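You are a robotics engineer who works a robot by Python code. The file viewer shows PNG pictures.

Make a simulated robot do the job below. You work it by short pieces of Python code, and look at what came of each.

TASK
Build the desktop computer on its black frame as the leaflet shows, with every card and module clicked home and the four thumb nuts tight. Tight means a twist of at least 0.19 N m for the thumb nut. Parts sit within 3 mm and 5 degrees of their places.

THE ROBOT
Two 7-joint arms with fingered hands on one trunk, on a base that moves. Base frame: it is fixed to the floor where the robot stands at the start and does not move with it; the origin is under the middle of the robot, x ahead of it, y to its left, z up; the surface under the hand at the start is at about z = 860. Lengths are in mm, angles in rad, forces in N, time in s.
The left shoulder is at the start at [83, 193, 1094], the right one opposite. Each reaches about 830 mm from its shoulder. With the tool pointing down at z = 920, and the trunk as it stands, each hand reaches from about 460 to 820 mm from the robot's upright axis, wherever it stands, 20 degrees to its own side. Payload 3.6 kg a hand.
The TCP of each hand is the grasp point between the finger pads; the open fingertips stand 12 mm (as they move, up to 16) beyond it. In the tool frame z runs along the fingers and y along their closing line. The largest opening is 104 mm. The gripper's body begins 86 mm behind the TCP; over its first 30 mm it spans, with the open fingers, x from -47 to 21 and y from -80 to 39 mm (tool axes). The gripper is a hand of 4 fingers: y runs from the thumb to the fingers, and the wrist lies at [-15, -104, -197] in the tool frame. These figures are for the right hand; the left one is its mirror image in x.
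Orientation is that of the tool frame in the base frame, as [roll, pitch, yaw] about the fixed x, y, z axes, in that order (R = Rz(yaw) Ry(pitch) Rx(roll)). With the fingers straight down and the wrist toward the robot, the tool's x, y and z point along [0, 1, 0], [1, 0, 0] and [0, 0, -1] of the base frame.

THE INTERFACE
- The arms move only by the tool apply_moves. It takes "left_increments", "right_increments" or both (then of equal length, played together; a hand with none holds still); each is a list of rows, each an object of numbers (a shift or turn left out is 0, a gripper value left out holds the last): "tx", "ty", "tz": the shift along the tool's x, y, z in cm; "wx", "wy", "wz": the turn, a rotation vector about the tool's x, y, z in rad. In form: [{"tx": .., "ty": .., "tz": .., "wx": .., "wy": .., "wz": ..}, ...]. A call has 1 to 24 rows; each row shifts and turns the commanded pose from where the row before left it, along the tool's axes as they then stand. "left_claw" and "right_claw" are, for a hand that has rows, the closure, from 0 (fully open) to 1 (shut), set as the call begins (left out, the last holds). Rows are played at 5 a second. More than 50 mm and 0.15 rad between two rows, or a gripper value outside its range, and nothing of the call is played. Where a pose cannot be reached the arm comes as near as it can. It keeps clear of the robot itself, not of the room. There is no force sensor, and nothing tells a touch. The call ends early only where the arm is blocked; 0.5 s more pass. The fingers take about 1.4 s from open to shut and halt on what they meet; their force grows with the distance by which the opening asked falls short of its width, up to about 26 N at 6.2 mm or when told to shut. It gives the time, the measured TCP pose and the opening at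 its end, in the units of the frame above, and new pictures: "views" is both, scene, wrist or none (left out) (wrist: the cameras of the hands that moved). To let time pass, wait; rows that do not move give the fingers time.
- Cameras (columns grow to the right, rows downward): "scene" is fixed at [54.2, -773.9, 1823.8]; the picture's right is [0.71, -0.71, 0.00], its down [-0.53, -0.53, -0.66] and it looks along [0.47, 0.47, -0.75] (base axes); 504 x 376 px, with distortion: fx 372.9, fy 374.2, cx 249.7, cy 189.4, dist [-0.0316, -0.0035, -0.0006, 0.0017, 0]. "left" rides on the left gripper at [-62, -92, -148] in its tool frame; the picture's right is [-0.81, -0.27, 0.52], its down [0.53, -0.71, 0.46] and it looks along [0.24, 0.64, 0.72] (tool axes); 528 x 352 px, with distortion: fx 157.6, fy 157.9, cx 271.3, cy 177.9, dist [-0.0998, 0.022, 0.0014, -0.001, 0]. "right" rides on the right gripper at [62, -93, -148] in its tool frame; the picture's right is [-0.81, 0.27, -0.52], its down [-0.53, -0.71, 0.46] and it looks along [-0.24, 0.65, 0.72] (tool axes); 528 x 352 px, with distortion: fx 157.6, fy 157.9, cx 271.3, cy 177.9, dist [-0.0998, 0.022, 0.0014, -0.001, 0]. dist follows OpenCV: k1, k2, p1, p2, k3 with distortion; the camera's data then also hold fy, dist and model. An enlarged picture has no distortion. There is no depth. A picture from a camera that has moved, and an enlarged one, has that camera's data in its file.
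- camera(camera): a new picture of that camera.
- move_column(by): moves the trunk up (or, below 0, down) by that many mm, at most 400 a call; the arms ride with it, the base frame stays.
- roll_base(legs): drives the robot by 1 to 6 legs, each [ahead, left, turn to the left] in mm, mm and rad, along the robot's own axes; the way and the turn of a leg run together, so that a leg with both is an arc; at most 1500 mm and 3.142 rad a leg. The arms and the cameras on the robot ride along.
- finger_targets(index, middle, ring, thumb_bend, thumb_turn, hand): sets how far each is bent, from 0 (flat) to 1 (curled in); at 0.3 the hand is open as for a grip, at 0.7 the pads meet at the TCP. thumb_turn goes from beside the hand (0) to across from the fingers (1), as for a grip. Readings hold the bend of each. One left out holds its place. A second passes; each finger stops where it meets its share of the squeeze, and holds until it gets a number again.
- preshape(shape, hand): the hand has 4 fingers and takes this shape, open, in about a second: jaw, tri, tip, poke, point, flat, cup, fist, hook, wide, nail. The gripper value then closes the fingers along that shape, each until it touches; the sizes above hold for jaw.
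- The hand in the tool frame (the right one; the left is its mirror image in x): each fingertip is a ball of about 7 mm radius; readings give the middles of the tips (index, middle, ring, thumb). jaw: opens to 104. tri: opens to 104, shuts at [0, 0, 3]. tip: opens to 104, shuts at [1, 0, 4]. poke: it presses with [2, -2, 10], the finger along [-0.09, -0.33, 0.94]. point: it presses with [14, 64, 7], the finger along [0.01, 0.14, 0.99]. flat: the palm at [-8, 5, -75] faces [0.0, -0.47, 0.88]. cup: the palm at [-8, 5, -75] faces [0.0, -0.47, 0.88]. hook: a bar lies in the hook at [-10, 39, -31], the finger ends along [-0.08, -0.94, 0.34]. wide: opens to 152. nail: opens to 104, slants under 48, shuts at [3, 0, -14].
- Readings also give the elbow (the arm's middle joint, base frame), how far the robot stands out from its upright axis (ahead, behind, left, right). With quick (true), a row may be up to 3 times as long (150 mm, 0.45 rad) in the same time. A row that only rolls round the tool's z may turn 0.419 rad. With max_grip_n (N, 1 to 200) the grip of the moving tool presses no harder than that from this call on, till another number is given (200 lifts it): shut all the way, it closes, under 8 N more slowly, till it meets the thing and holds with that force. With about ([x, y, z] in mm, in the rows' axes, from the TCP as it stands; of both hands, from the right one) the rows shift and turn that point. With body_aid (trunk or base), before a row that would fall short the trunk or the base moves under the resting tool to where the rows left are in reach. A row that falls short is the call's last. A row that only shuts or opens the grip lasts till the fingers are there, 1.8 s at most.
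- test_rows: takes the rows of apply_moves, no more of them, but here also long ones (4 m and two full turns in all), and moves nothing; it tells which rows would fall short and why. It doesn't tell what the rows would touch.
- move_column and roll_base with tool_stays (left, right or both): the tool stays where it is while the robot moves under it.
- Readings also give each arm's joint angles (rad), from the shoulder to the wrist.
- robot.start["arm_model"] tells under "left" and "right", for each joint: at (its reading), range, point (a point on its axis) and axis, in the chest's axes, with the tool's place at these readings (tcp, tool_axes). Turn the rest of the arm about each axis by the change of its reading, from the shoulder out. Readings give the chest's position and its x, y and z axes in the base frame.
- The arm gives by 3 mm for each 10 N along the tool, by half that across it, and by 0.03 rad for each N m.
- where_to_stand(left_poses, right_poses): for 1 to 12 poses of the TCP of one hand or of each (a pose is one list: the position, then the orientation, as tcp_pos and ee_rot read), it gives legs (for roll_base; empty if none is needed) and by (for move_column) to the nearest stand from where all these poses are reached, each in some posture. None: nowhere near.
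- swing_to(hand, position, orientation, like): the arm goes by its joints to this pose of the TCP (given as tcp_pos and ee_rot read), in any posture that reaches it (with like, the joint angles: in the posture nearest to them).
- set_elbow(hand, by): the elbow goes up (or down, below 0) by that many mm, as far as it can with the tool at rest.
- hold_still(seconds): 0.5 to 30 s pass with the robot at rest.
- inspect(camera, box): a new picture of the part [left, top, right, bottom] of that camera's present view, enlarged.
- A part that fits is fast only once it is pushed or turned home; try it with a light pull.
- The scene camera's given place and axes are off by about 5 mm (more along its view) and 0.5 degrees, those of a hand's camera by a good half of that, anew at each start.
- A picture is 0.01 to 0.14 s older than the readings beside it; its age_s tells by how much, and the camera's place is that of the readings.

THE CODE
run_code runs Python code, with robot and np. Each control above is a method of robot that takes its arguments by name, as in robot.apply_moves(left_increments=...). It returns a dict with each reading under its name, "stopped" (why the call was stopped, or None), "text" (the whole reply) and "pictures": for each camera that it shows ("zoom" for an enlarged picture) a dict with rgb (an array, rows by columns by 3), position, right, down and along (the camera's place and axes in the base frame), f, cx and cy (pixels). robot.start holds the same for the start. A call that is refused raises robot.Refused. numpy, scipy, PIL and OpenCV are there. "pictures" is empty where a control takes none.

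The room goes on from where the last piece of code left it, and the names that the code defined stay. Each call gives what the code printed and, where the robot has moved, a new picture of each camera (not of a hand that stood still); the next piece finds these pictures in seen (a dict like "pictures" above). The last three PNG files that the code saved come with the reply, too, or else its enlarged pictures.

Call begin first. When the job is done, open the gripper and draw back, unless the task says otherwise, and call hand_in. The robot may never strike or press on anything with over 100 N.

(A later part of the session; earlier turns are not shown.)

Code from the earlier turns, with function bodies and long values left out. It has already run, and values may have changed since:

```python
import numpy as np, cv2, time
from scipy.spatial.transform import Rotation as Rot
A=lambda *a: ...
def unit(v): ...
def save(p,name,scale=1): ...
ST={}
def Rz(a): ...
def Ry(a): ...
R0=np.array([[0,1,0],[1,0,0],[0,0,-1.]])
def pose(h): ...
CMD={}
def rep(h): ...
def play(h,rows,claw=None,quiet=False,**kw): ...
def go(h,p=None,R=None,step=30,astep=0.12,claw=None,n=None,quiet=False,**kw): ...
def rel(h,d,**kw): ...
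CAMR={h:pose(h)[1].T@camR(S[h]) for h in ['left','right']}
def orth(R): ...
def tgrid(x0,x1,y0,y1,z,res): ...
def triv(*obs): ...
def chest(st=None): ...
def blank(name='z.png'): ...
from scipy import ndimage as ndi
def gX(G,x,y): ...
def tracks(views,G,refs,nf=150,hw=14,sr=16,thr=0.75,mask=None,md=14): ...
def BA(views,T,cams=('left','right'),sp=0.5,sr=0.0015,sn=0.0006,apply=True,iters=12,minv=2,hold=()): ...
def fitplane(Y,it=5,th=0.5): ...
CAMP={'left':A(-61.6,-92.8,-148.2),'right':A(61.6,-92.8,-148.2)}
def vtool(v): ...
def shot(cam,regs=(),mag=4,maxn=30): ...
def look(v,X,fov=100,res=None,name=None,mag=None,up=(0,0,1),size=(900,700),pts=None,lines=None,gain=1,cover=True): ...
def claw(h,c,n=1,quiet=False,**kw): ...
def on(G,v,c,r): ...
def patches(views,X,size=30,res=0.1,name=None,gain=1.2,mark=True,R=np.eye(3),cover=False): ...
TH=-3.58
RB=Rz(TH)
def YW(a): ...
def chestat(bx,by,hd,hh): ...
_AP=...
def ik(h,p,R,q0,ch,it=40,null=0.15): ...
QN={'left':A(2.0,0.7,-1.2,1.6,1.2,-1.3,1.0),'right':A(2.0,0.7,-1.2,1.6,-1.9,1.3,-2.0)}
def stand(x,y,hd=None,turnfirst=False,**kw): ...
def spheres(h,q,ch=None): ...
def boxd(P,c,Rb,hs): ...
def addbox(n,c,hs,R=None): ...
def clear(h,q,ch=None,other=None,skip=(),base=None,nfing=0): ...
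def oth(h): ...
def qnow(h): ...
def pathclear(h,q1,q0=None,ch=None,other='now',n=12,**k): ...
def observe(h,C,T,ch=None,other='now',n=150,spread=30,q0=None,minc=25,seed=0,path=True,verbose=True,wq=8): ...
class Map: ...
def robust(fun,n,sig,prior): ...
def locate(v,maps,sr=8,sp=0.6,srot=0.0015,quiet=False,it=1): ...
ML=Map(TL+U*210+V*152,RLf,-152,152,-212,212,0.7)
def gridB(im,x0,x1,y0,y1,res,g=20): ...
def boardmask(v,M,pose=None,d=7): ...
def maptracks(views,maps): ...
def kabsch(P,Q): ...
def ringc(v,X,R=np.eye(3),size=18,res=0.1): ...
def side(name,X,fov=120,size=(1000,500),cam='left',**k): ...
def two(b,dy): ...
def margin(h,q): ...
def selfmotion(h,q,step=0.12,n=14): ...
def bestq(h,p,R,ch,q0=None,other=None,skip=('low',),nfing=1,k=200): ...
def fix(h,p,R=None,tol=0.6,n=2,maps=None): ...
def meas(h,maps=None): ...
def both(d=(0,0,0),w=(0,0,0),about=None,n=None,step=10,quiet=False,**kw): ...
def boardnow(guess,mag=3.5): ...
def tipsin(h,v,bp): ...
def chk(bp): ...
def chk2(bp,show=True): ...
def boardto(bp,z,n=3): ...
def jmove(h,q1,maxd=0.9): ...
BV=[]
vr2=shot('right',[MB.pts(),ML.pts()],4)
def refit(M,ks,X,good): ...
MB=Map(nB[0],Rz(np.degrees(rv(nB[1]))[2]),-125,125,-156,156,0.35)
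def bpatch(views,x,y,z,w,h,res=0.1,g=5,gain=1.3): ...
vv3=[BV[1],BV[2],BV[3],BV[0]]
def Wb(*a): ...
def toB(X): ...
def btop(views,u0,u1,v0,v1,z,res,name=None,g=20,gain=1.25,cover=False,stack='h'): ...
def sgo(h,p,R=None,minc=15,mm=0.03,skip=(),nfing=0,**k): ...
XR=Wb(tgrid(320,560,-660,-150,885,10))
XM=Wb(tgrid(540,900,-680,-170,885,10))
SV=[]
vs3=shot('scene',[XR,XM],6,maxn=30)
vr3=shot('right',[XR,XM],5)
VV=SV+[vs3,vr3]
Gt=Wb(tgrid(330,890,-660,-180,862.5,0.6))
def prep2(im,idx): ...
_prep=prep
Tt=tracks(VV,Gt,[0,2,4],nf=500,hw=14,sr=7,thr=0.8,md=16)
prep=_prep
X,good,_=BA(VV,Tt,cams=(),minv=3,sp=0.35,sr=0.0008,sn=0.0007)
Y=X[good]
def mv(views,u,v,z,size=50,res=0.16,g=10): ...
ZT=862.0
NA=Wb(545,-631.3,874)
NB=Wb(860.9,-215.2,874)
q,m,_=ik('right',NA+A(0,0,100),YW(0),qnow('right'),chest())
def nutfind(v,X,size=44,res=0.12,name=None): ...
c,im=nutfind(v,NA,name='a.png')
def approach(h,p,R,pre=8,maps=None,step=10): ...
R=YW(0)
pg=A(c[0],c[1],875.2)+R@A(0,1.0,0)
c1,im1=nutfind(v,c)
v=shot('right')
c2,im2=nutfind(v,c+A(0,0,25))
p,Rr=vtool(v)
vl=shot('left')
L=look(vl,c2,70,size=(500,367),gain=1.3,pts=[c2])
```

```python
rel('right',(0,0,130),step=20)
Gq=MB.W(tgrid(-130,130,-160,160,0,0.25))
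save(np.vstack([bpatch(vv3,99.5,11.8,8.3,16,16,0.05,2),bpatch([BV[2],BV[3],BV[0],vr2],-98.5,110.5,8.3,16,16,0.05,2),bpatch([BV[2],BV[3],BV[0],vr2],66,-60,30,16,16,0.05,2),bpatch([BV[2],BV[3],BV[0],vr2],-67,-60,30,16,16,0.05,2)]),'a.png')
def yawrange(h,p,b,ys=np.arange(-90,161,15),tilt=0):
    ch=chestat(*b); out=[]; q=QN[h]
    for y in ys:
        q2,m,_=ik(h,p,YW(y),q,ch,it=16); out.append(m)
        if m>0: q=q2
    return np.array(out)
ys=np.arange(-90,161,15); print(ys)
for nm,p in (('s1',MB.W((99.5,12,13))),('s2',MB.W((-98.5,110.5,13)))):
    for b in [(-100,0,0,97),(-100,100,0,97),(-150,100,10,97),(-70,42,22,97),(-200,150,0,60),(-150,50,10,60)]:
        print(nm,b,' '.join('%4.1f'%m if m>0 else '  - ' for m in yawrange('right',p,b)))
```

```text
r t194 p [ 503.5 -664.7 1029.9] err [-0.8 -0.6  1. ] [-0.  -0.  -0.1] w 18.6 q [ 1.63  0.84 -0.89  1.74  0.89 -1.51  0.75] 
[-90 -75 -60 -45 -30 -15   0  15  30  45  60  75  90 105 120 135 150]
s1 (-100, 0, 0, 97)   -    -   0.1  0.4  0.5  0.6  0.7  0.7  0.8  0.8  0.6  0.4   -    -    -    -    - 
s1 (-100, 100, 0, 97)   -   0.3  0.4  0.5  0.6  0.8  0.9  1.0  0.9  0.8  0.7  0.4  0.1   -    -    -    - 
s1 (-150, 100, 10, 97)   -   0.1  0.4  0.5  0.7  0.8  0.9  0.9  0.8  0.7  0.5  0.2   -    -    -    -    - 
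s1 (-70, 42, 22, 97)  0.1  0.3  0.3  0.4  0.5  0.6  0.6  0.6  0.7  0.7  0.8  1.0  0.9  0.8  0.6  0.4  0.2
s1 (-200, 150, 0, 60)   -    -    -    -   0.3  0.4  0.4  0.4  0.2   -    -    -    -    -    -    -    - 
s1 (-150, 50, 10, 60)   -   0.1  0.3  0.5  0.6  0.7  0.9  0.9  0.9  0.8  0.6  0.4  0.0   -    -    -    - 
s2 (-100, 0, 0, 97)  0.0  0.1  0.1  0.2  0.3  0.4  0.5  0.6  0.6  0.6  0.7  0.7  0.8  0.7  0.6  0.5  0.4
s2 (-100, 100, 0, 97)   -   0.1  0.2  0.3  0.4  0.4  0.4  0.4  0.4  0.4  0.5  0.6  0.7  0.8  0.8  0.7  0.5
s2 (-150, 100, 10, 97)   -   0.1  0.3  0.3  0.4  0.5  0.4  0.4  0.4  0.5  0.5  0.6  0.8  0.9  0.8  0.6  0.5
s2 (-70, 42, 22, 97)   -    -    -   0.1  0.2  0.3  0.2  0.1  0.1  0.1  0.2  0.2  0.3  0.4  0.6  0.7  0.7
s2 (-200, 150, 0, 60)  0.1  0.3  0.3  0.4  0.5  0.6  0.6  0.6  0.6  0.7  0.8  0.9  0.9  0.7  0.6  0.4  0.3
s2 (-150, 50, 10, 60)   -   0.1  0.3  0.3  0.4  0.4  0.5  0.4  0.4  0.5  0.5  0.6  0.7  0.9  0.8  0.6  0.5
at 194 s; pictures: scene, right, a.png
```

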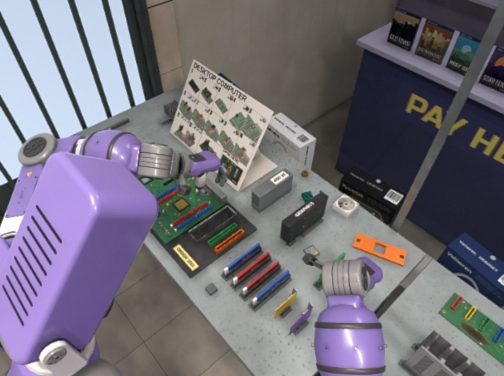

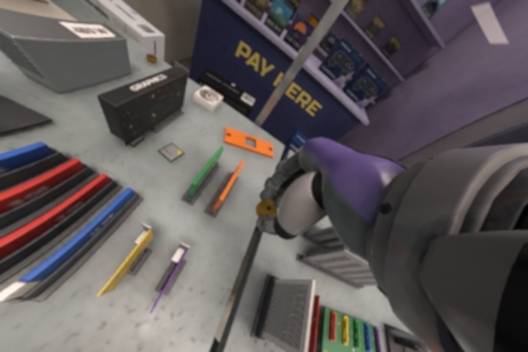

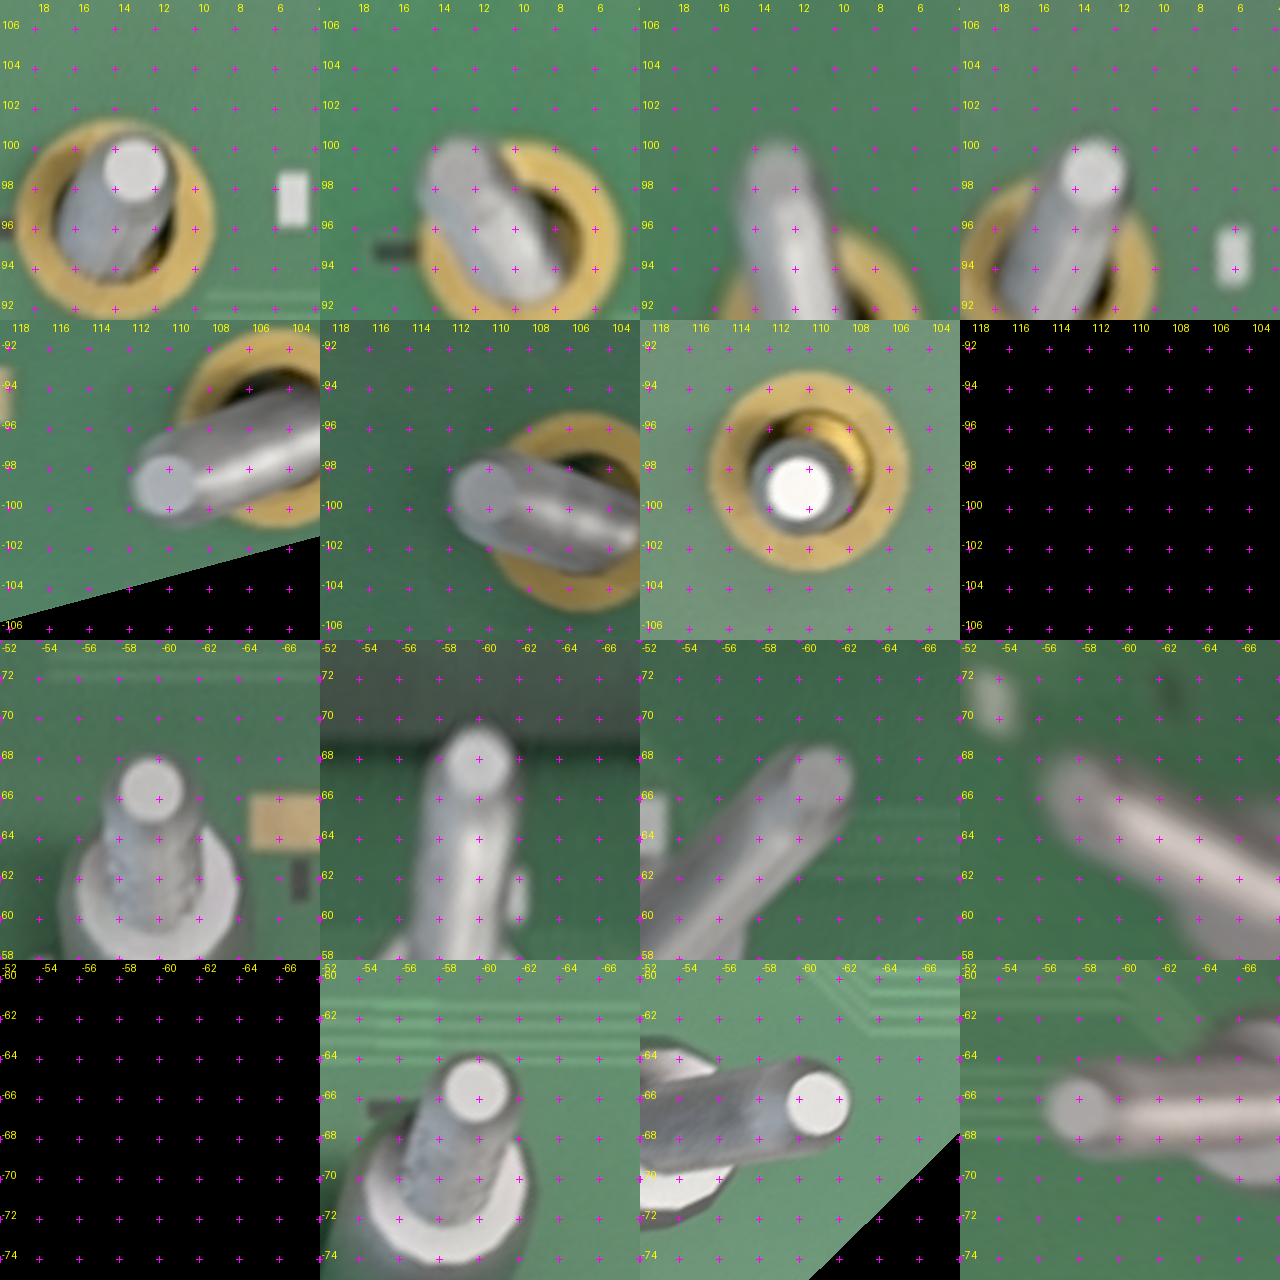

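```python
ST1=A(98.9,13.0,8.2); ST2=A(-99.0,110.5,8.2)
Gp=MB.W(tgrid(58,74,-68,-52,30,0.05)); X_,e=triv(on(Gp,BV[2],152,149),on(Gp,BV[3],158,123),on(Gp,BV[0],180,137),on(Gp,vr2,118,148)); PO1=MB.R.T@(X_-MB.p); print(PO1,e)
Gp=MB.W(tgrid(-75,-59,-68,-52,30,0.05)); X_,e=triv(on(Gp,BV[3],156,130),on(Gp,BV[0],178,143),on(Gp,vr2,118,152)); PO2=MB.R.T@(X_-MB.p); print(PO2,e)
print(ST['stands out'],[clear(h,qnow(h),chestat(-100,10,0.6,97)) for h in ('left','right')])
stand(-100,10)
print(ST['right_width'],pose('right')[0])
ch=chest(); oS=[spheres('right',ik('right',MB.W(ST1)+A(0,0,z),YW(y),QN['right'],ch)[0],ch) for y in (-45,0,40,75) for z in (5,50)]
o=observe('left',(500,250,945),MB.W(ST1),other=oS,n=400,spread=50,minc=20)
```

```text
[ 65.637 -59.609  32.104] [0.07 0.04 0.05 0.07]
[-66.467 -59.52   32.107] [0.08 0.06 0.12]
[653.0, 260.0, 500.0, 487.0] [(np.float64(57.08999002220969), 'wall'), (np.float64(90.39322030974883), 'psu')]
base [-93.2     2.6     0.573] t 198.3 out [653.0, 260.0, 500.0, 487.0] 
18.6 [ 503.9 -235.7 1029. ]
sc48 q [ 1.7   0.6  -1.5   0.71  0.17  0.98  0.58] tcp [626. 156. 994.] z [ 0.72 -0.53 -0.45] cam [487. 275. 962.] clr 35 other path 19 other m0.26
at 198 s; pictures: scene, right, left
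```

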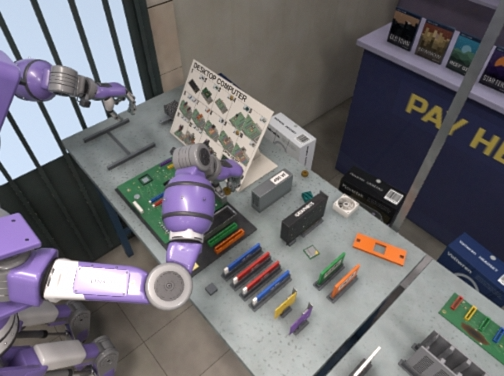

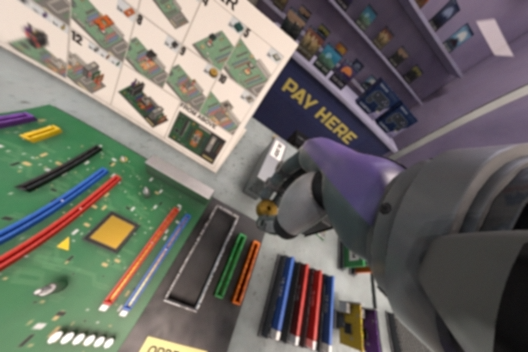

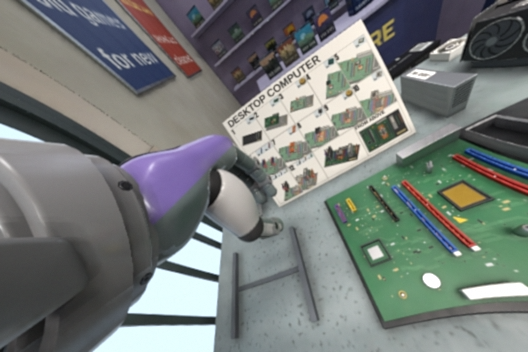

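```python
lib=r'''
def fkv(h,Q):
    P,Ax,at,tc,Rt,rg=_AP[h]; N=len(Q); R=np.tile(np.eye(3,dtype=np.float32),(N,1,1)); t=np.zeros((N,3),np.float32)
    for i in range(7):
        Qi=Rot.from_rotvec((Q[:,i]-at[i])[:,None]*Ax[i]).as_matrix().astype(np.float32)
        t=t+np.einsum('nij,nj->ni',R,(P[i]-Qi@P[i]).astype(np.float32)); R=R@Qi
    return np.einsum('nij,j->ni',R,tc.astype(np.float32))+t,R@Rt.astype(np.float32)
TAB={}
def mktab(N=1500000):
    rs=np.random.RandomState(1)
    lo=A(-0.6,-0.25,-2.3,0.5,-1.6,-1.85,-1.6); hi=A(2.5,1.7,0.6,2.38,2.6,0.6,2.85)
    for h in ('left','right'):
        Q=(lo+(hi-lo)*rs.rand(N,7)).astype(np.float32); p,R=fkv(h,Q); TAB[h]=(Q,p+R@CAMP[h].astype(np.float32),R@CAMR[h].astype(np.float32))
def freepx(h,n):
    x=n[...,0]*(1 if h=='left' else -1); y=n[...,1]
    return (((x>0.42)&(x<1.35)&(np.abs(y)<0.8))|((y<-0.5)&(y>-0.9)&(x>-0.4)&(x<1.0)))
def observe(h,C,T,ch=None,other='now',rad=90,minc=20,q0=None,path=True,verbose=True,wq=10,nmax=120,skip=()):
    c,Cm=ch_=ch or chest(); qs=qnow(h) if q0 is None else q0; Q,cp,cR=TAB[h]
    if isinstance(other,str): other=spheres(oth(h),qnow(oth(h)))
    Cc=Cm.T@(A(C)-c); Tc=Cm.T@(A(T)-c); i=np.nonzero(((cp-Cc.astype(np.float32))**2).sum(1)<rad**2)[0]
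    d=np.einsum('nij,i->nj',cR[i],Tc-Cc); n=d[:,:2]/np.maximum(d[:,2:],1e-6); k=freepx(h,n)&(d[:,2]>0); i=i[k]; n=n[k]
    od=np.argsort(np.linalg.norm(Q[i]-qs,axis=1))[:nmax]; out=[]
    for j,nn in zip(i[od],n[od]):
        R=Cm@cR[j].astype(float)@CAMR[h].T; R=orth(R); c0=Cm@cp[j]+c
        for cc in (A(C),(A(C)+c0)/2,c0):
            if not freepx(h,(lambda d:d[:2]/max(d[2],1e-6))((R@CAMR[h]).T@(A(T)-cc))): continue
            p=cc-R@CAMP[h]; q,mg,_=ik(h,p,R,Q[j].astype(float),ch_,it=10,null=0.05)
            if mg<0.12: continue
            cl=clear(h,q,ch_,other,skip=skip)
            if cl[0]<minc: continue
            sc=np.linalg.norm(cc-C)+wq*np.linalg.norm(q-qs)+12*np.linalg.norm(nn)-0.4*min(cl[0],60)-25*min(mg,0.4)
            out.append([sc,q,p,R,cc,cl,cl,mg]); break
    out.sort(key=lambda t:t[0]); out=out[:10]
    if path:
        for o in out:
            o[6]=pathclear(h,o[1],qs,ch_,other,skip=skip); o[0]+=1000*(o[6][0]<10)
        out.sort(key=lambda t:t[0])
    if verbose:
        print(len(i),'cands')
        for o in out[:3]: print('sc%.0f'%o[0],'q',o[1].round(2),'tcp',o[2].round(),'z',o[3][:,2].round(2),'cam',o[4].round(),'clr %.0f %s path %.0f %s m%.2f'%(o[5]+o[6]+(o[7],)))
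    return out
'''
open('lib15.py','w').write(lib); exec(lib); t=time.time(); mktab(); print(time.time()-t)
o=observe('left',(480,270,945),MB.W(ST1),other=oS,minc=20); print(time.time()-t)
o2=observe('left',(330,230,950),MB.W(ST1),other=oS,minc=20)
```

```text
18.645152807235718
522 cands
21.41620945930481
2521 cands
sc4 q [ 1.89  0.98 -1.92  2.   -0.14 -0.76  0.19] tcp [512. 197. 946.] z [ 0.88  0.38 -0.29] cam [330. 230. 950.] clr 23 low path 11 other m0.51
sc5 q [ 2.06  0.94 -2.13  2.   -0.16 -0.88  0.43] tcp [515. 222. 947.] z [ 0.82  0.49 -0.31] cam [330. 230. 950.] clr 26 low path 25 other m0.43
sc8 q [ 1.77  1.09 -1.79  2.02 -0.51 -0.68  0.72] tcp [512. 208. 977.] z [ 0.9   0.3  -0.32] cam [330. 230. 950.] clr 21 other path 17 other m0.49
at 198 s; pictures: none, as the robot has not moved
```

```python
cands=[]
for C in [(420,290,950),(400,230,950),(450,330,960),(360,260,940)]:
    print(C); cands.append(observe('left',C,MB.W(ST1),other=oS,minc=20))
```

```text
(420, 290, 950)
1076 cands
sc10 q [ 1.66  0.97 -1.53  1.59 -0.09 -0.1   0.02] tcp [589. 215. 960.] z [ 0.95  0.13 -0.28] cam [420. 290. 950.] clr 26 low path 26 low m0.92
sc10 q [ 1.73  0.96 -1.63  1.61 -0.09 -0.2  -0.03] tcp [592. 221. 955.] z [ 0.95  0.2  -0.25] cam [420. 290. 950.] clr 26 low path 26 low m0.91
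sc10 q [ 1.7   0.97 -1.58  1.57 -0.06 -0.14  0.09] tcp [595. 228. 955.] z [ 0.92  0.19 -0.34] cam [420. 290. 950.] clr 26 low path 26 low m0.95
(400, 230, 950)
1782 cands
(450, 330, 960)
552 cands
sc13 q [ 1.92  0.91 -1.87  1.42 -0.03 -0.03 -0.03] tcp [619. 254. 952.] z [ 0.95  0.18 -0.27] cam [450. 330. 960.] clr 25 low path 25 low m0.70
(360, 260, 940)
2027 cands
sc36 q [ 1.97  0.97 -1.92  1.88 -0.04 -0.62  0.15] tcp [549. 219. 967.] z [ 0.88  0.38 -0.29] cam [367. 252. 972.] clr 34 other path 21 other m0.63
sc43 q [ 1.81  1.13 -1.78  2.   -0.49 -0.62  0.72] tcp [520. 224. 989.] z [ 0.9   0.3  -0.32] cam [337. 246. 963.] clr 27 other path 27 other m0.51
sc80 q [ 1.65  1.25 -1.48  1.87 -0.04 -0.26  0.92] tcp [522. 268. 984.] z [ 0.72  0.07 -0.69] cam [ 338.  274. 1009.] clr 30 wall path 30 wall m0.65
at 198 s; pictures: none, as the robot has not moved
```

```python
print(pathclear('left',cands[0][1][1])); jmove('left',cands[0][1][1],0.7)
s1=MB.W(ST1)
sgo('right',s1+A(0,0,100),YW(0)); sgo('right',s1+A(0,0,32),YW(0),nfing=1,step=15)
def pair(Xl,bmag=3):
    vr=shot('right',[MB.pts()],bmag); locate(vr,[MB],quiet=True)
    vl=shot('left',[ML.pts()],bmag,maxn=6); locate(vl,[ML],quiet=True)
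    return vl,vr
vl,vr=pair(s1); p,Rr=vtool(vr); print('tool-s1',p-s1)
c,im=nutfind(vr,p+Rr@A(0,0,1)); L=look(vl,c+A(0,0,-12),60,size=(734,734),gain=1.3,mag=6)
save(np.hstack([cv2.resize(im,(734,734)),L.draw([c,s1])]),'a.png')
```

```text
(np.float64(25.604952039799613), 'low')
l t200 p [ 567.7  212.2 1052.2] err [-0.6  0.   0.8] [0.1 0.2 0. ] w 28.1 q [ 1.96  0.96 -1.56  1.84  0.47 -0.78  0.56] 
l t201 p [591.3 220.6 955.7] err [-0.4 -0.1 -0.4] [ 0.3 -0.1 -0.1] w 28.1 q [ 1.72  0.96 -1.62  1.61 -0.12 -0.2  -0.02] 
r t203 p [547.1 -11.2 986.7] err [ 2.9  0.3 -1.3] [-0.1  0.2  0.2] w 19.4 q [ 1.71  0.23 -1.09  1.37  0.62 -1.54  0.98] 
r t204 p [545.5 -10.2 920.5] err [1.3 1.3 0.5] [-0.2  0.2  0.2] w 18.8 q [ 1.61  0.24 -1.15  1.35  0.55 -1.42  1.02] 
tool-s1 [ 2.031  1.051 32.788]
at 205 s; pictures: scene, right, left, a.png
```

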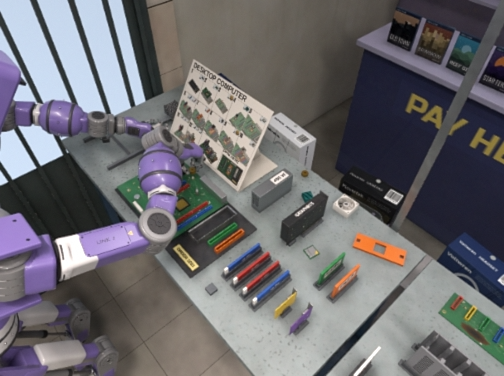

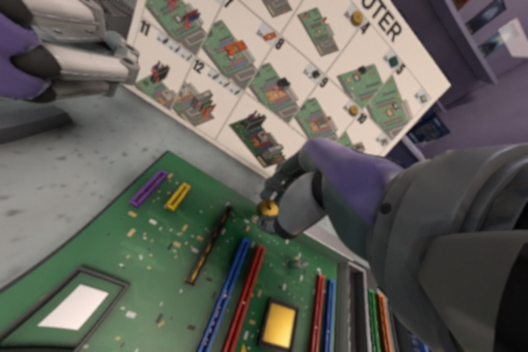

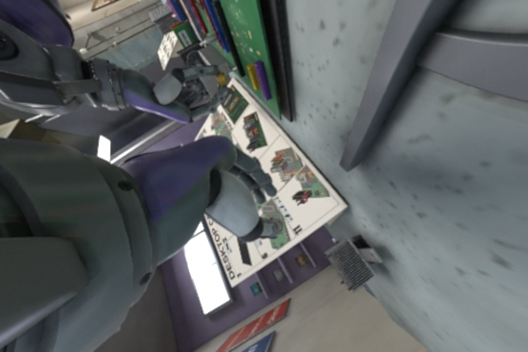

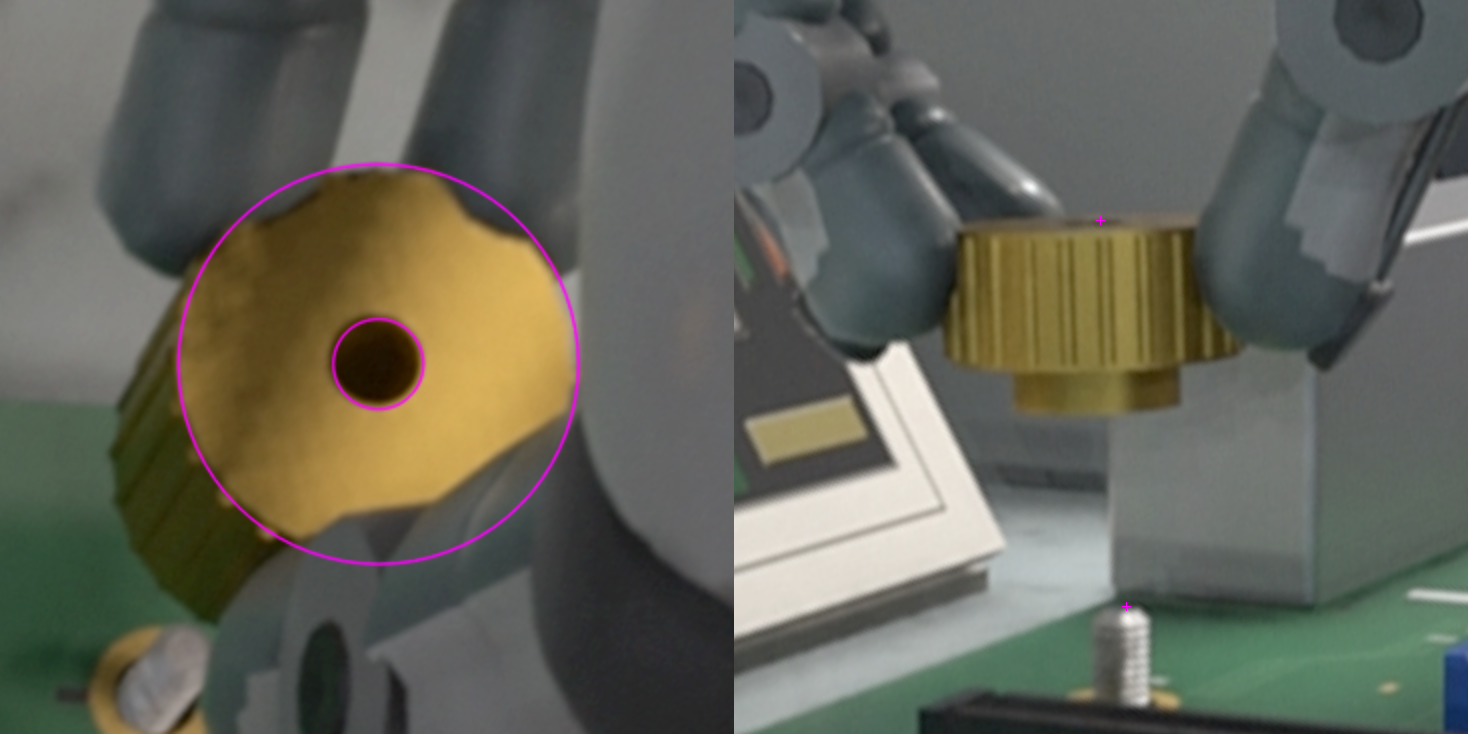

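```python
top_,e=triv((vr,vr.nrm(c)),L.o(1095-734,224)); print(top_-s1,e,'in tool',Rr.T@(top_-p))
NT=Rr.T@(top_-p)
d=s1+A(0,0,17)-top_; rel('right',d,step=6)
def nutnow(s,guess=None,fov=50):
    vl,vr=pair(s); p,Rr=vtool(vr); g=p+Rr@NT if guess is None else guess
    c,im=nutfind(vr,g); L=look(vl,s+A(0,0,5),fov,size=(734,600),gain=1.3,mag=6)
    print('tool-s',(p-s).round(2),'nut top-s',(c-s).round(2),'w',ST['right_width'])
    return c,np.hstack([cv2.resize(im,(600,600)),L.draw([c,c-A(0,0,15),s])]),L,vr
c,im,L,vr=nutnow(s1); save(im,'a.png')
```

```text
[ 2.567  0.213 31.403] [0.16 0.16] in tool [-0.805  0.585  1.384]
r t205 p [543.2 -10.6 905.3] err [ 1.6  1.1 -0.3] [-0.1  0.2  0.2] w 18.8 q [ 1.59  0.24 -1.16  1.35  0.53 -1.4   1.03] 
tool-s [-0.23  0.75 18.34] nut top-s [ 0.15 -0.23 16.95] w 18.8
at 205 s; pictures: scene, right, a.png
```

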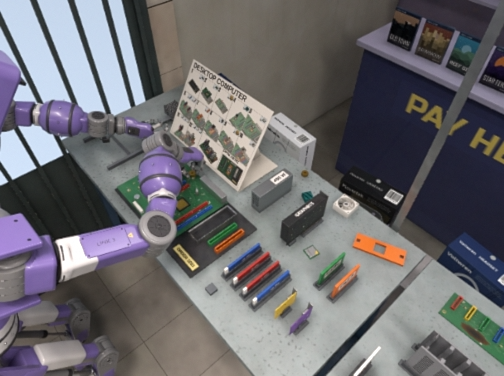

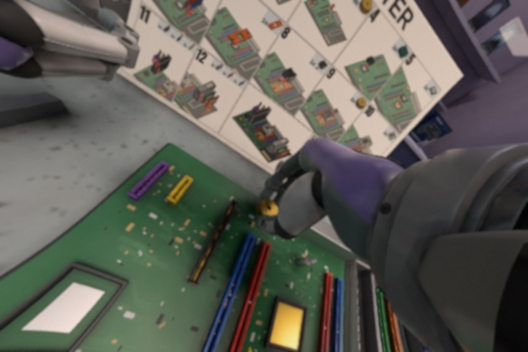

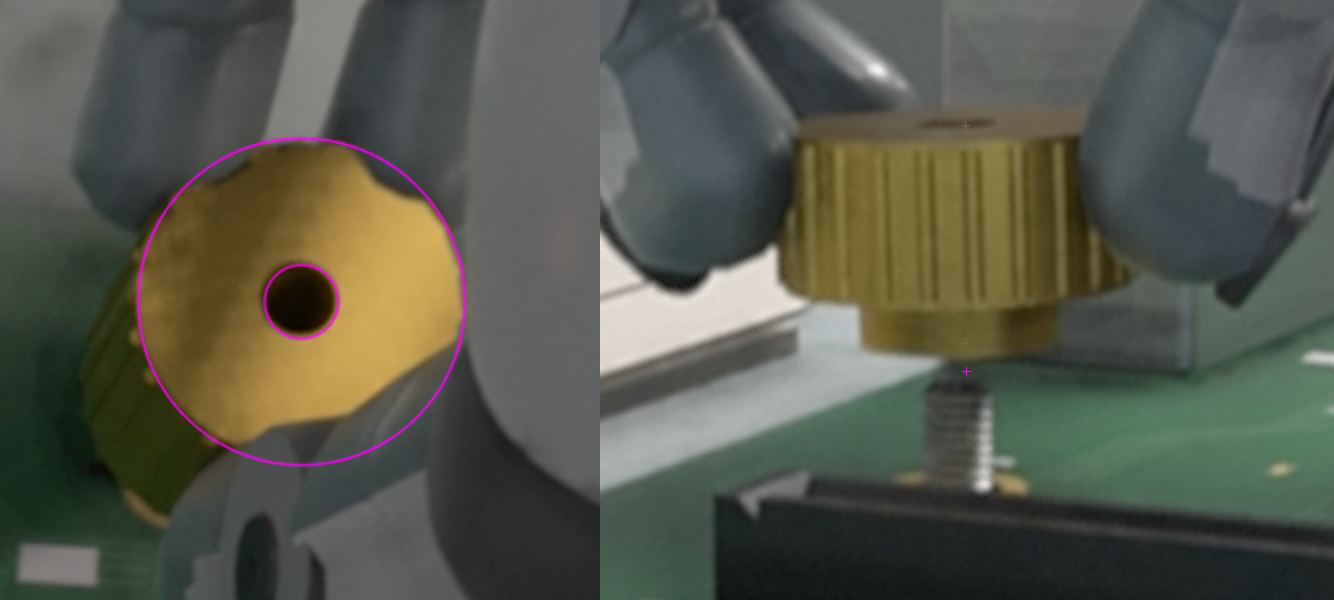

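```python
rel('right',(0,0,-5),step=1.7)
c,im,L,vr=nutnow(s1); save(im,'a.png')
```

```text
r t206 p [543.9 -12.8 900.6] err [ 2.3 -1.1 -0. ] [-0.1  0.2  0.2] w 18.8 q [ 1.58  0.25 -1.16  1.34  0.52 -1.4   1.03] 
tool-s [-0.59  0.19 13.39] nut top-s [-0.1  -0.8  12.01] w 18.8
at 206 s; pictures: scene, right, a.png
```

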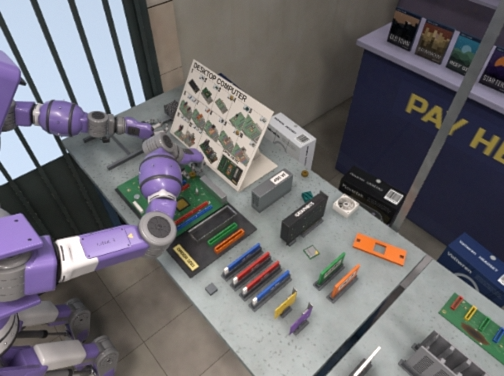

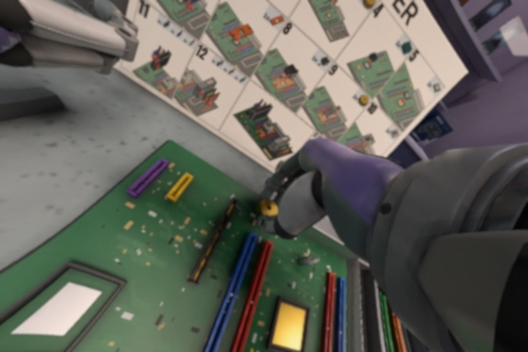

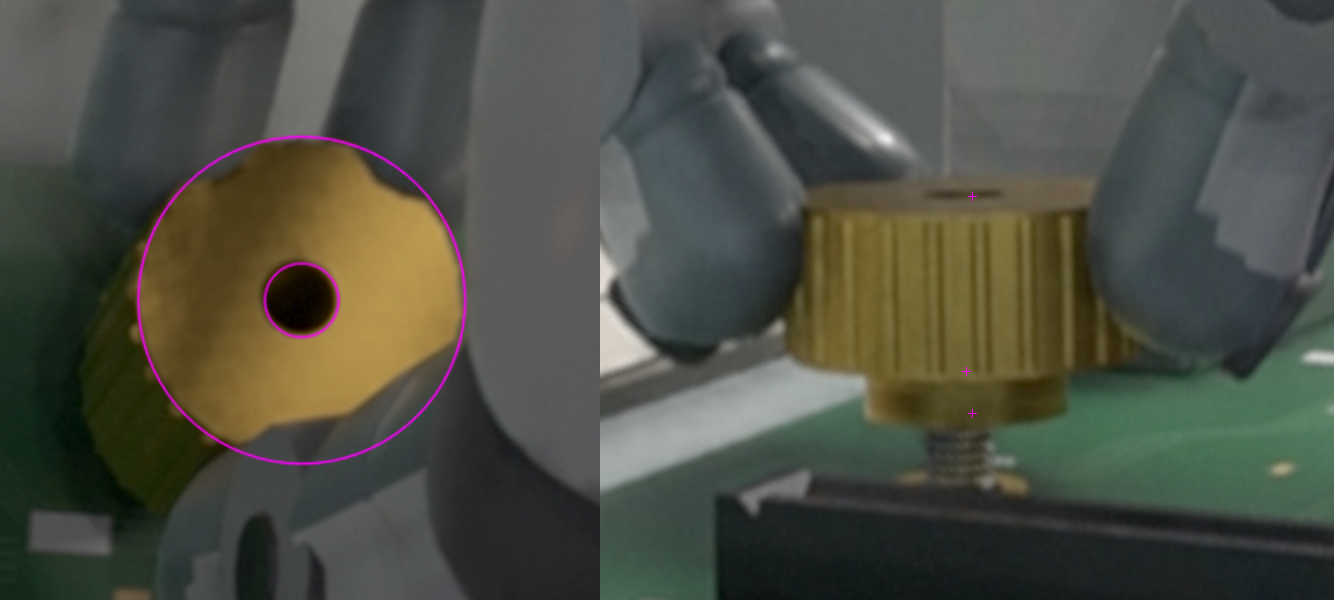

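```python
rel('right',(0,0.4,-3),step=1.5)
c,im,L,vr=nutnow(s1); save(im,'a.png')
```

```text
r t207 p [543.4 -10.8 898.1] err [1.8 0.5 0.5] [-0.1  0.   0.2] w 18.8 q [ 1.58  0.24 -1.16  1.34  0.52 -1.39  1.03] 
tool-s [-0.12  0.44 10.79] nut top-s [ 0.25 -0.54  9.41] w 18.8
at 207 s; pictures: scene, a.png
```

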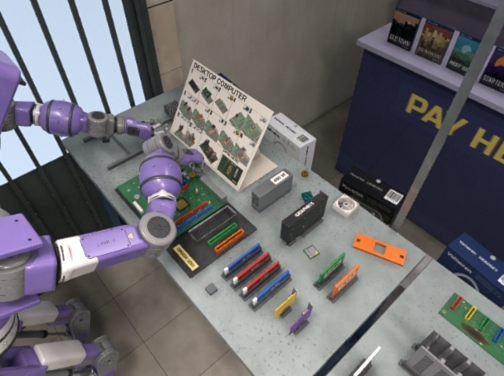

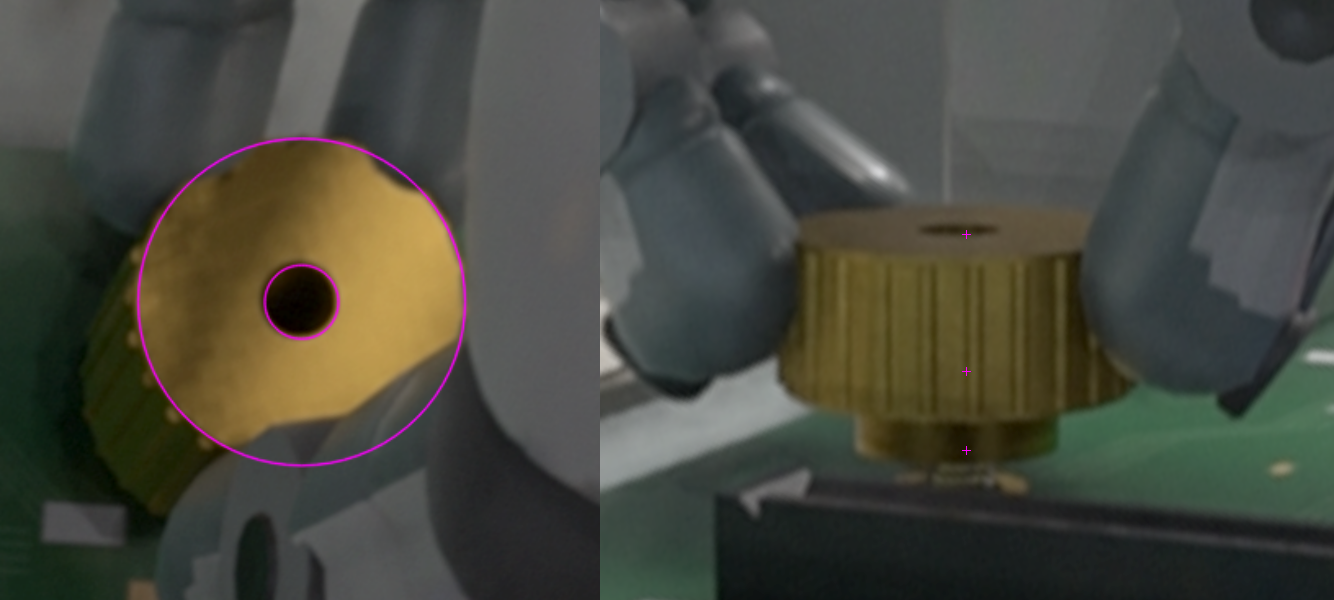

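```python
lib=r'''
def roll(h,deg,step=0.2,**k):
    n=max(1,int(np.ceil(abs(np.radians(deg))/step))); return play(h,[{'wz':float(-np.radians(deg)/n)}]*n,quiet=True,**k)
def yawof(R): return (np.degrees(np.arctan2(R[1,1],R[0,1]))-TH+180)%360-180
def grip(h,f,n=2,quiet=False):
    claw(h,1.0,max_grip_n=f,quiet=True); return claw(h,1.0,n=n,quiet=quiet)
'''
open('lib16.py','w').write(lib); exec(lib)
rel('right',(0,0,-1.0),quiet=True)
roll('right',-35,0.12); rep('right')
c,im1,L,vr=nutnow(s1)
claw('right',0.71)
go('right',A(CMD['right'][0][0],CMD['right'][0][1],MB.p[2]+15),quiet=True)
roll('right',35); c,im2,L,vr=nutnow(s1,c); 
roll('right',70); rep('right'); fix('right',A(s1[0],s1[1],MB.p[2]+15),YW(70),maps=[MB],n=1)
c,im3,L,vr=nutnow(s1,c)
save(np.vstack([im1,im2,im3])[::1],'a.png',0.75)
```

```text
r t209 p [543.9 -11.1 897.7] err [2.3 0.2 1.1] [-0.1  0.   0.2] w 20.0 q [ 1.61  0.03 -1.14  1.09  0.35 -1.7   1.51] 
tool-s [ 0.12 -0.    9.85] nut top-s [ 0.04 -0.9   8.46] w 20.0
right claw 0.71 w 30.6 [[8.2, 21.3, 4.2], [-8.5, 21.8, 4.6], [-24.2, -6.5, -56.4], [0.7, -21.8, 2.8]] [0.59, 0.59, 0.96, 0.58, 1.0] 
tool-s [-0.42  1.1   8.17] nut top-s [ 0.84 -0.9   8.46] w 31.0
r t215 p [544.3 -10.8 894.4] err [ 2.7  0.5 -0.4] [ 0.2  0.1 -0.1] w 31.3 q [ 1.64  0.27 -1.07  0.97  1.42 -1.12 -0.65] 
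fix right [-0.54 -0.15  0.2 ] [ 0.07  0.21 -0.01] q [ 1.64  0.27 -1.07  0.97  1.42 -1.12 -0.65]
tool-s [-0.54 -0.15  7.  ] nut top-s [0.91 0.27 8.46] w 31.3
at 215 s; pictures: scene, right, a.png
```

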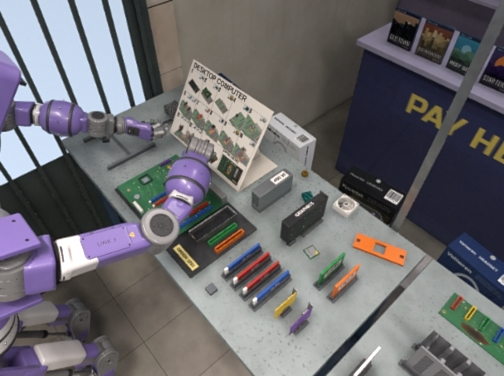

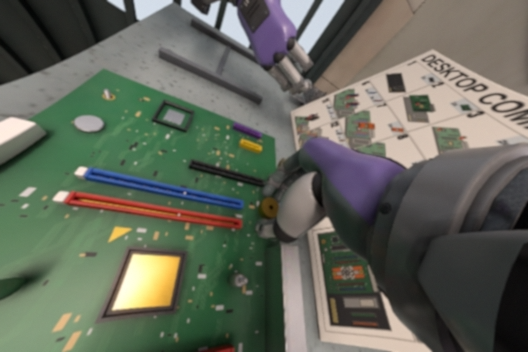

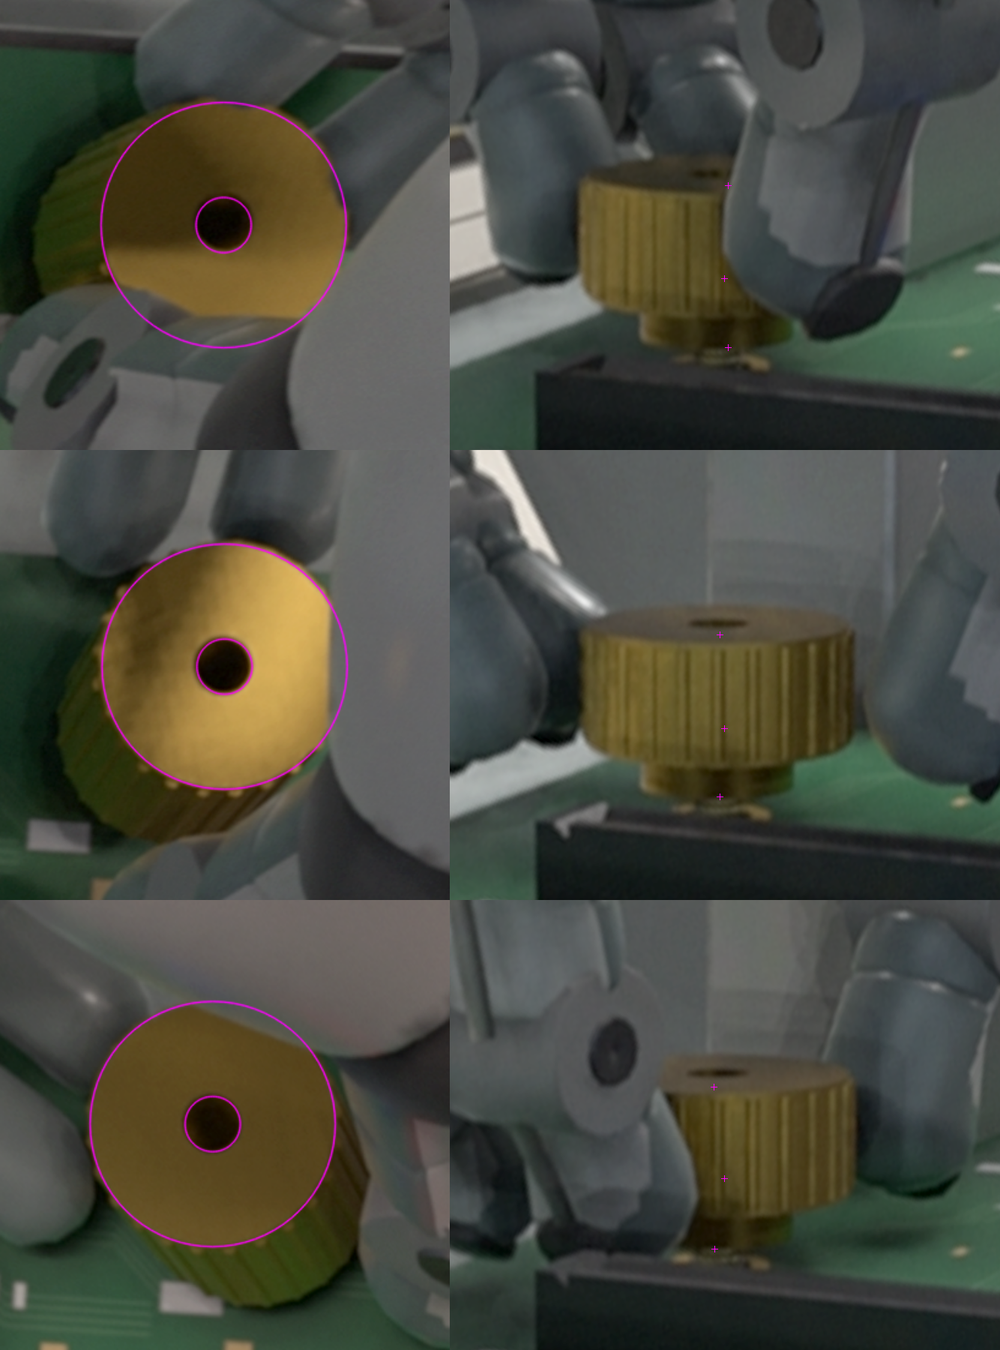

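```python
lib=r'''
def nutz(h,s,zg,maps=None):
    v=shot(h)
    for M in (maps or [MB]): v.cover(M.pts(),2.5,maxn=6)
    locate(v,maps or [MB],quiet=True)
    c,im=nutfind(v,A(s[0],s[1],zg)); P=v.P[0]; d=c-P; t=((s-P)[:2]@d[:2])/(d[:2]@d[:2]); X=P+t*d
    return X[2],np.linalg.norm((X-s)[:2]),v,im
def stroke(h,s,y0,y1,f,zg,op=0.71,measure=True):
    grip(h,f,n=1,quiet=True); w=ST[h+'_width']; roll(h,y1-y0); out=None
    if measure:
        z,e,v,im=nutz(h,s,zg); p,R=vtool(v); out=z
        print('t%.0f'%ST['clock'],'top-tip %.2f'%(z-s[2]),'e%.2f'%e,'tool',(p-s).round(1),'yawerr %.2f'%(yawof(R)-yawof(CMD[h][1])),'w',w,ST[h+'_width'],A(ST[h+'_fingertips'])[[0,1,3]].round(0).tolist())
    claw(h,op,quiet=True); roll(h,y0-y1,0.3)
    return out
'''
open('lib17.py','w').write(lib); exec(lib)
zg=s1[2]+9.5; print(nutz('right',s1,zg)[0]-s1[2])
for i in range(3): zg=stroke('right',s1,70,-35,12,zg)
c,im3,L,vr=nutnow(s1,A(s1[0],s1[1],zg)); save(im3,'a.png',0.7)
```

```text
9.74473142355157
t219 top-tip 9.20 e0.55 tool [0.1 0.2 6.9] yawerr 0.18 w 19.3 18.4 [[8.0, 15.0, 5.0], [-9.0, 16.0, 2.0], [-0.0, -17.0, 2.0]]
t227 top-tip 9.38 e0.13 tool [0.7 0.4 6.4] yawerr 0.11 w 19.0 18.9 [[9.0, 14.0, 5.0], [-8.0, 15.0, 2.0], [0.0, -19.0, 2.0]]
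t234 top-tip 8.83 e0.50 tool [0.  0.4 7. ] yawerr -0.12 w 18.1 18.0 [[10.0, 15.0, 4.0], [-8.0, 16.0, 4.0], [1.0, -17.0, 3.0]]
tool-s [-1.46  0.66  7.38] nut top-s [ 0.27 -0.2   8.83] w 31.0
at 238 s; pictures: scene, a.png
```

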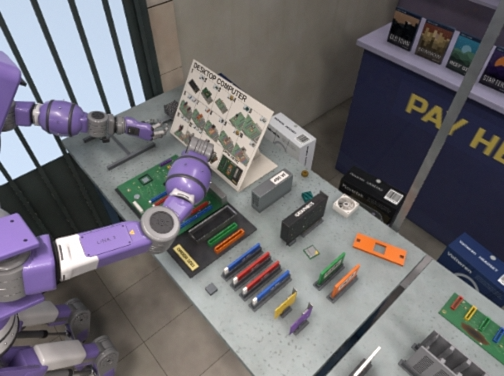

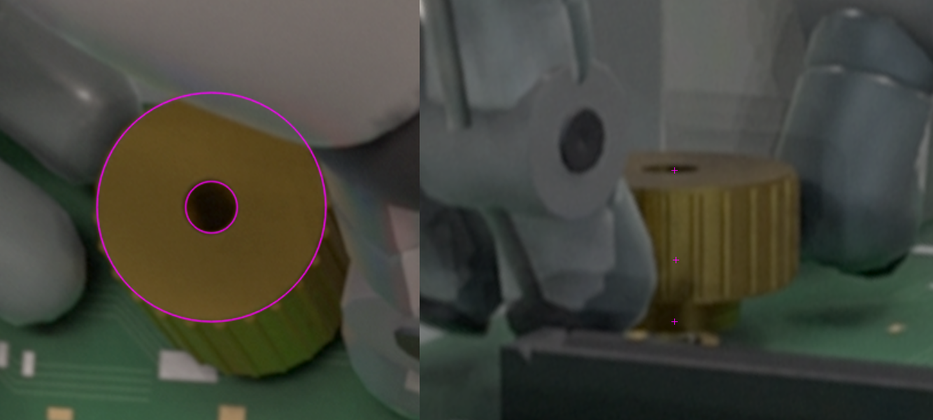

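```python
def sidez(vl,s,zg):
    """height of the bore as the watching camera sees it"""
    L=look(vl,A(s[0],s[1],zg),16,size=(320,200),mag=6); g=cv2.GaussianBlur(L.im[...,0].astype(float),(0,0),1.5)
    el=abs(unit(s-vl.P[0])[2]); yy,xx=np.mgrid[-60:61,-80:81]; rr=np.hypot(xx,yy/el)*L.res
    k=((rr>3.0)&(rr<3.9))/((rr>3.0)&(rr<3.9)).sum()-(rr<2.3)/(rr<2.3).sum(); sc=cv2.filter2D(g,-1,k)[60:140,130:190]
    r,c=np.unravel_index(np.argmax(sc),sc.shape); d=vl.ray(L.n(c+130,r+60)); P=vl.P[0]; t=((s-P)[:2]@d[:2])/(d[:2]@d[:2]); return (P+t*d)[2]
VLfix=L.v.P
def lshot():
    v=shot('left'); v.fix=VLfix; return v
print(sidez(lshot(),s1,zg)-s1[2])
t0=time.time()
for i in range(6):
    stroke('right',s1,70,-35,12,zg,measure=(i>=4)); zg=sidez(lshot(),s1,zg); print('side %.2f'%(zg-s1[2]))
print(time.time()-t0)
c,im3,L,vr=nutnow(s1,A(s1[0],s1[1],zg)); save(im3,'a.png',0.7)
```

```text
9.075065869043215
side 8.87
side 8.71
side 8.40
side 8.24
t273 top-tip 8.07 e0.14 tool [1.2 1.4 7.8] yawerr 0.22 w 16.6 16.1 [[8.0, 14.0, 4.0], [-9.0, 16.0, 4.0], [1.0, -17.0, 2.0]]
side 7.92
t280 top-tip 7.55 e0.34 tool [0.2 0.2 7. ] yawerr -0.03 w 16.1 16.3 [[9.0, 15.0, 4.0], [-8.0, 15.0, 4.0], [0.0, -17.0, 3.0]]
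side 7.66
165.15464329719543
tool-s [-1.32  0.92  8.35] nut top-s [ 0.21 -0.26  7.66] w 29.1
at 284 s; pictures: scene, a.png
```

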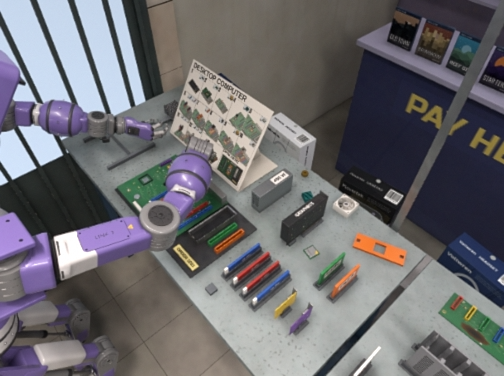

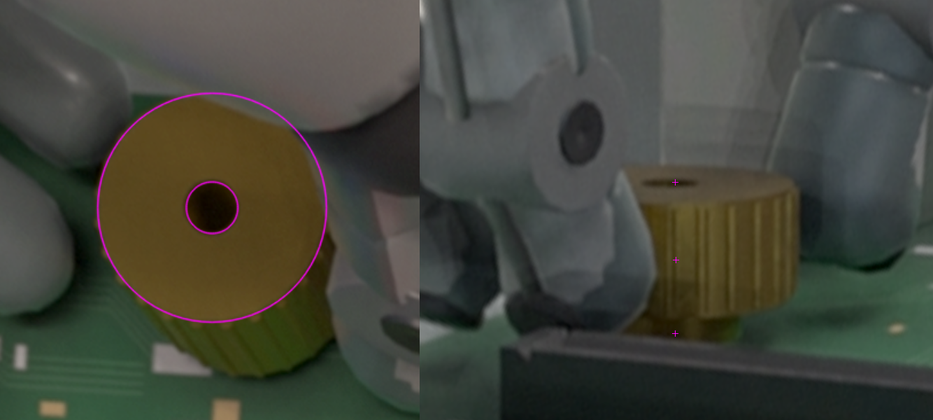

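```python
for i in range(3):
    stroke('right',s1,70,-35,12,zg,measure=True); zg=sidez(lshot(),s1,zg); print('side %.2f'%(zg-s1[2]))
blank()
```

```text
t288 top-tip 7.49 e0.26 tool [1.1 1.6 7.8] yawerr 0.03 w 15.7 16.2 [[10.0, 13.0, 4.0], [-9.0, 16.0, 4.0], [0.0, -17.0, 3.0]]
side 7.55
t296 top-tip 7.13 e0.29 tool [0.  0.7 7.1] yawerr 0.05 w 17.8 16.9 [[9.0, 14.0, 4.0], [-10.0, 16.0, 5.0], [1.0, -16.0, 4.0]]
side 7.64
t303 top-tip 6.90 e0.24 tool [1.1 0.8 7.4] yawerr -0.02 w 15.7 14.9 [[10.0, 14.0, 5.0], [-9.0, 16.0, 4.0], [1.0, -17.0, 3.0]]
side 7.28
at 306 s; pictures: scene, z.png
```

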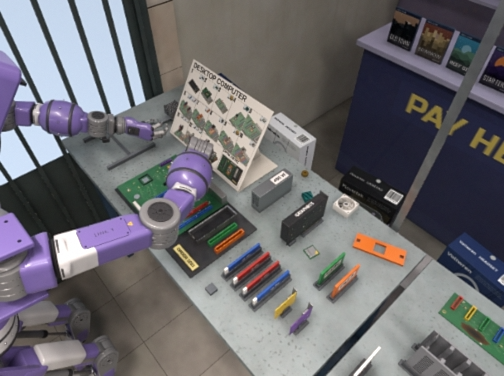

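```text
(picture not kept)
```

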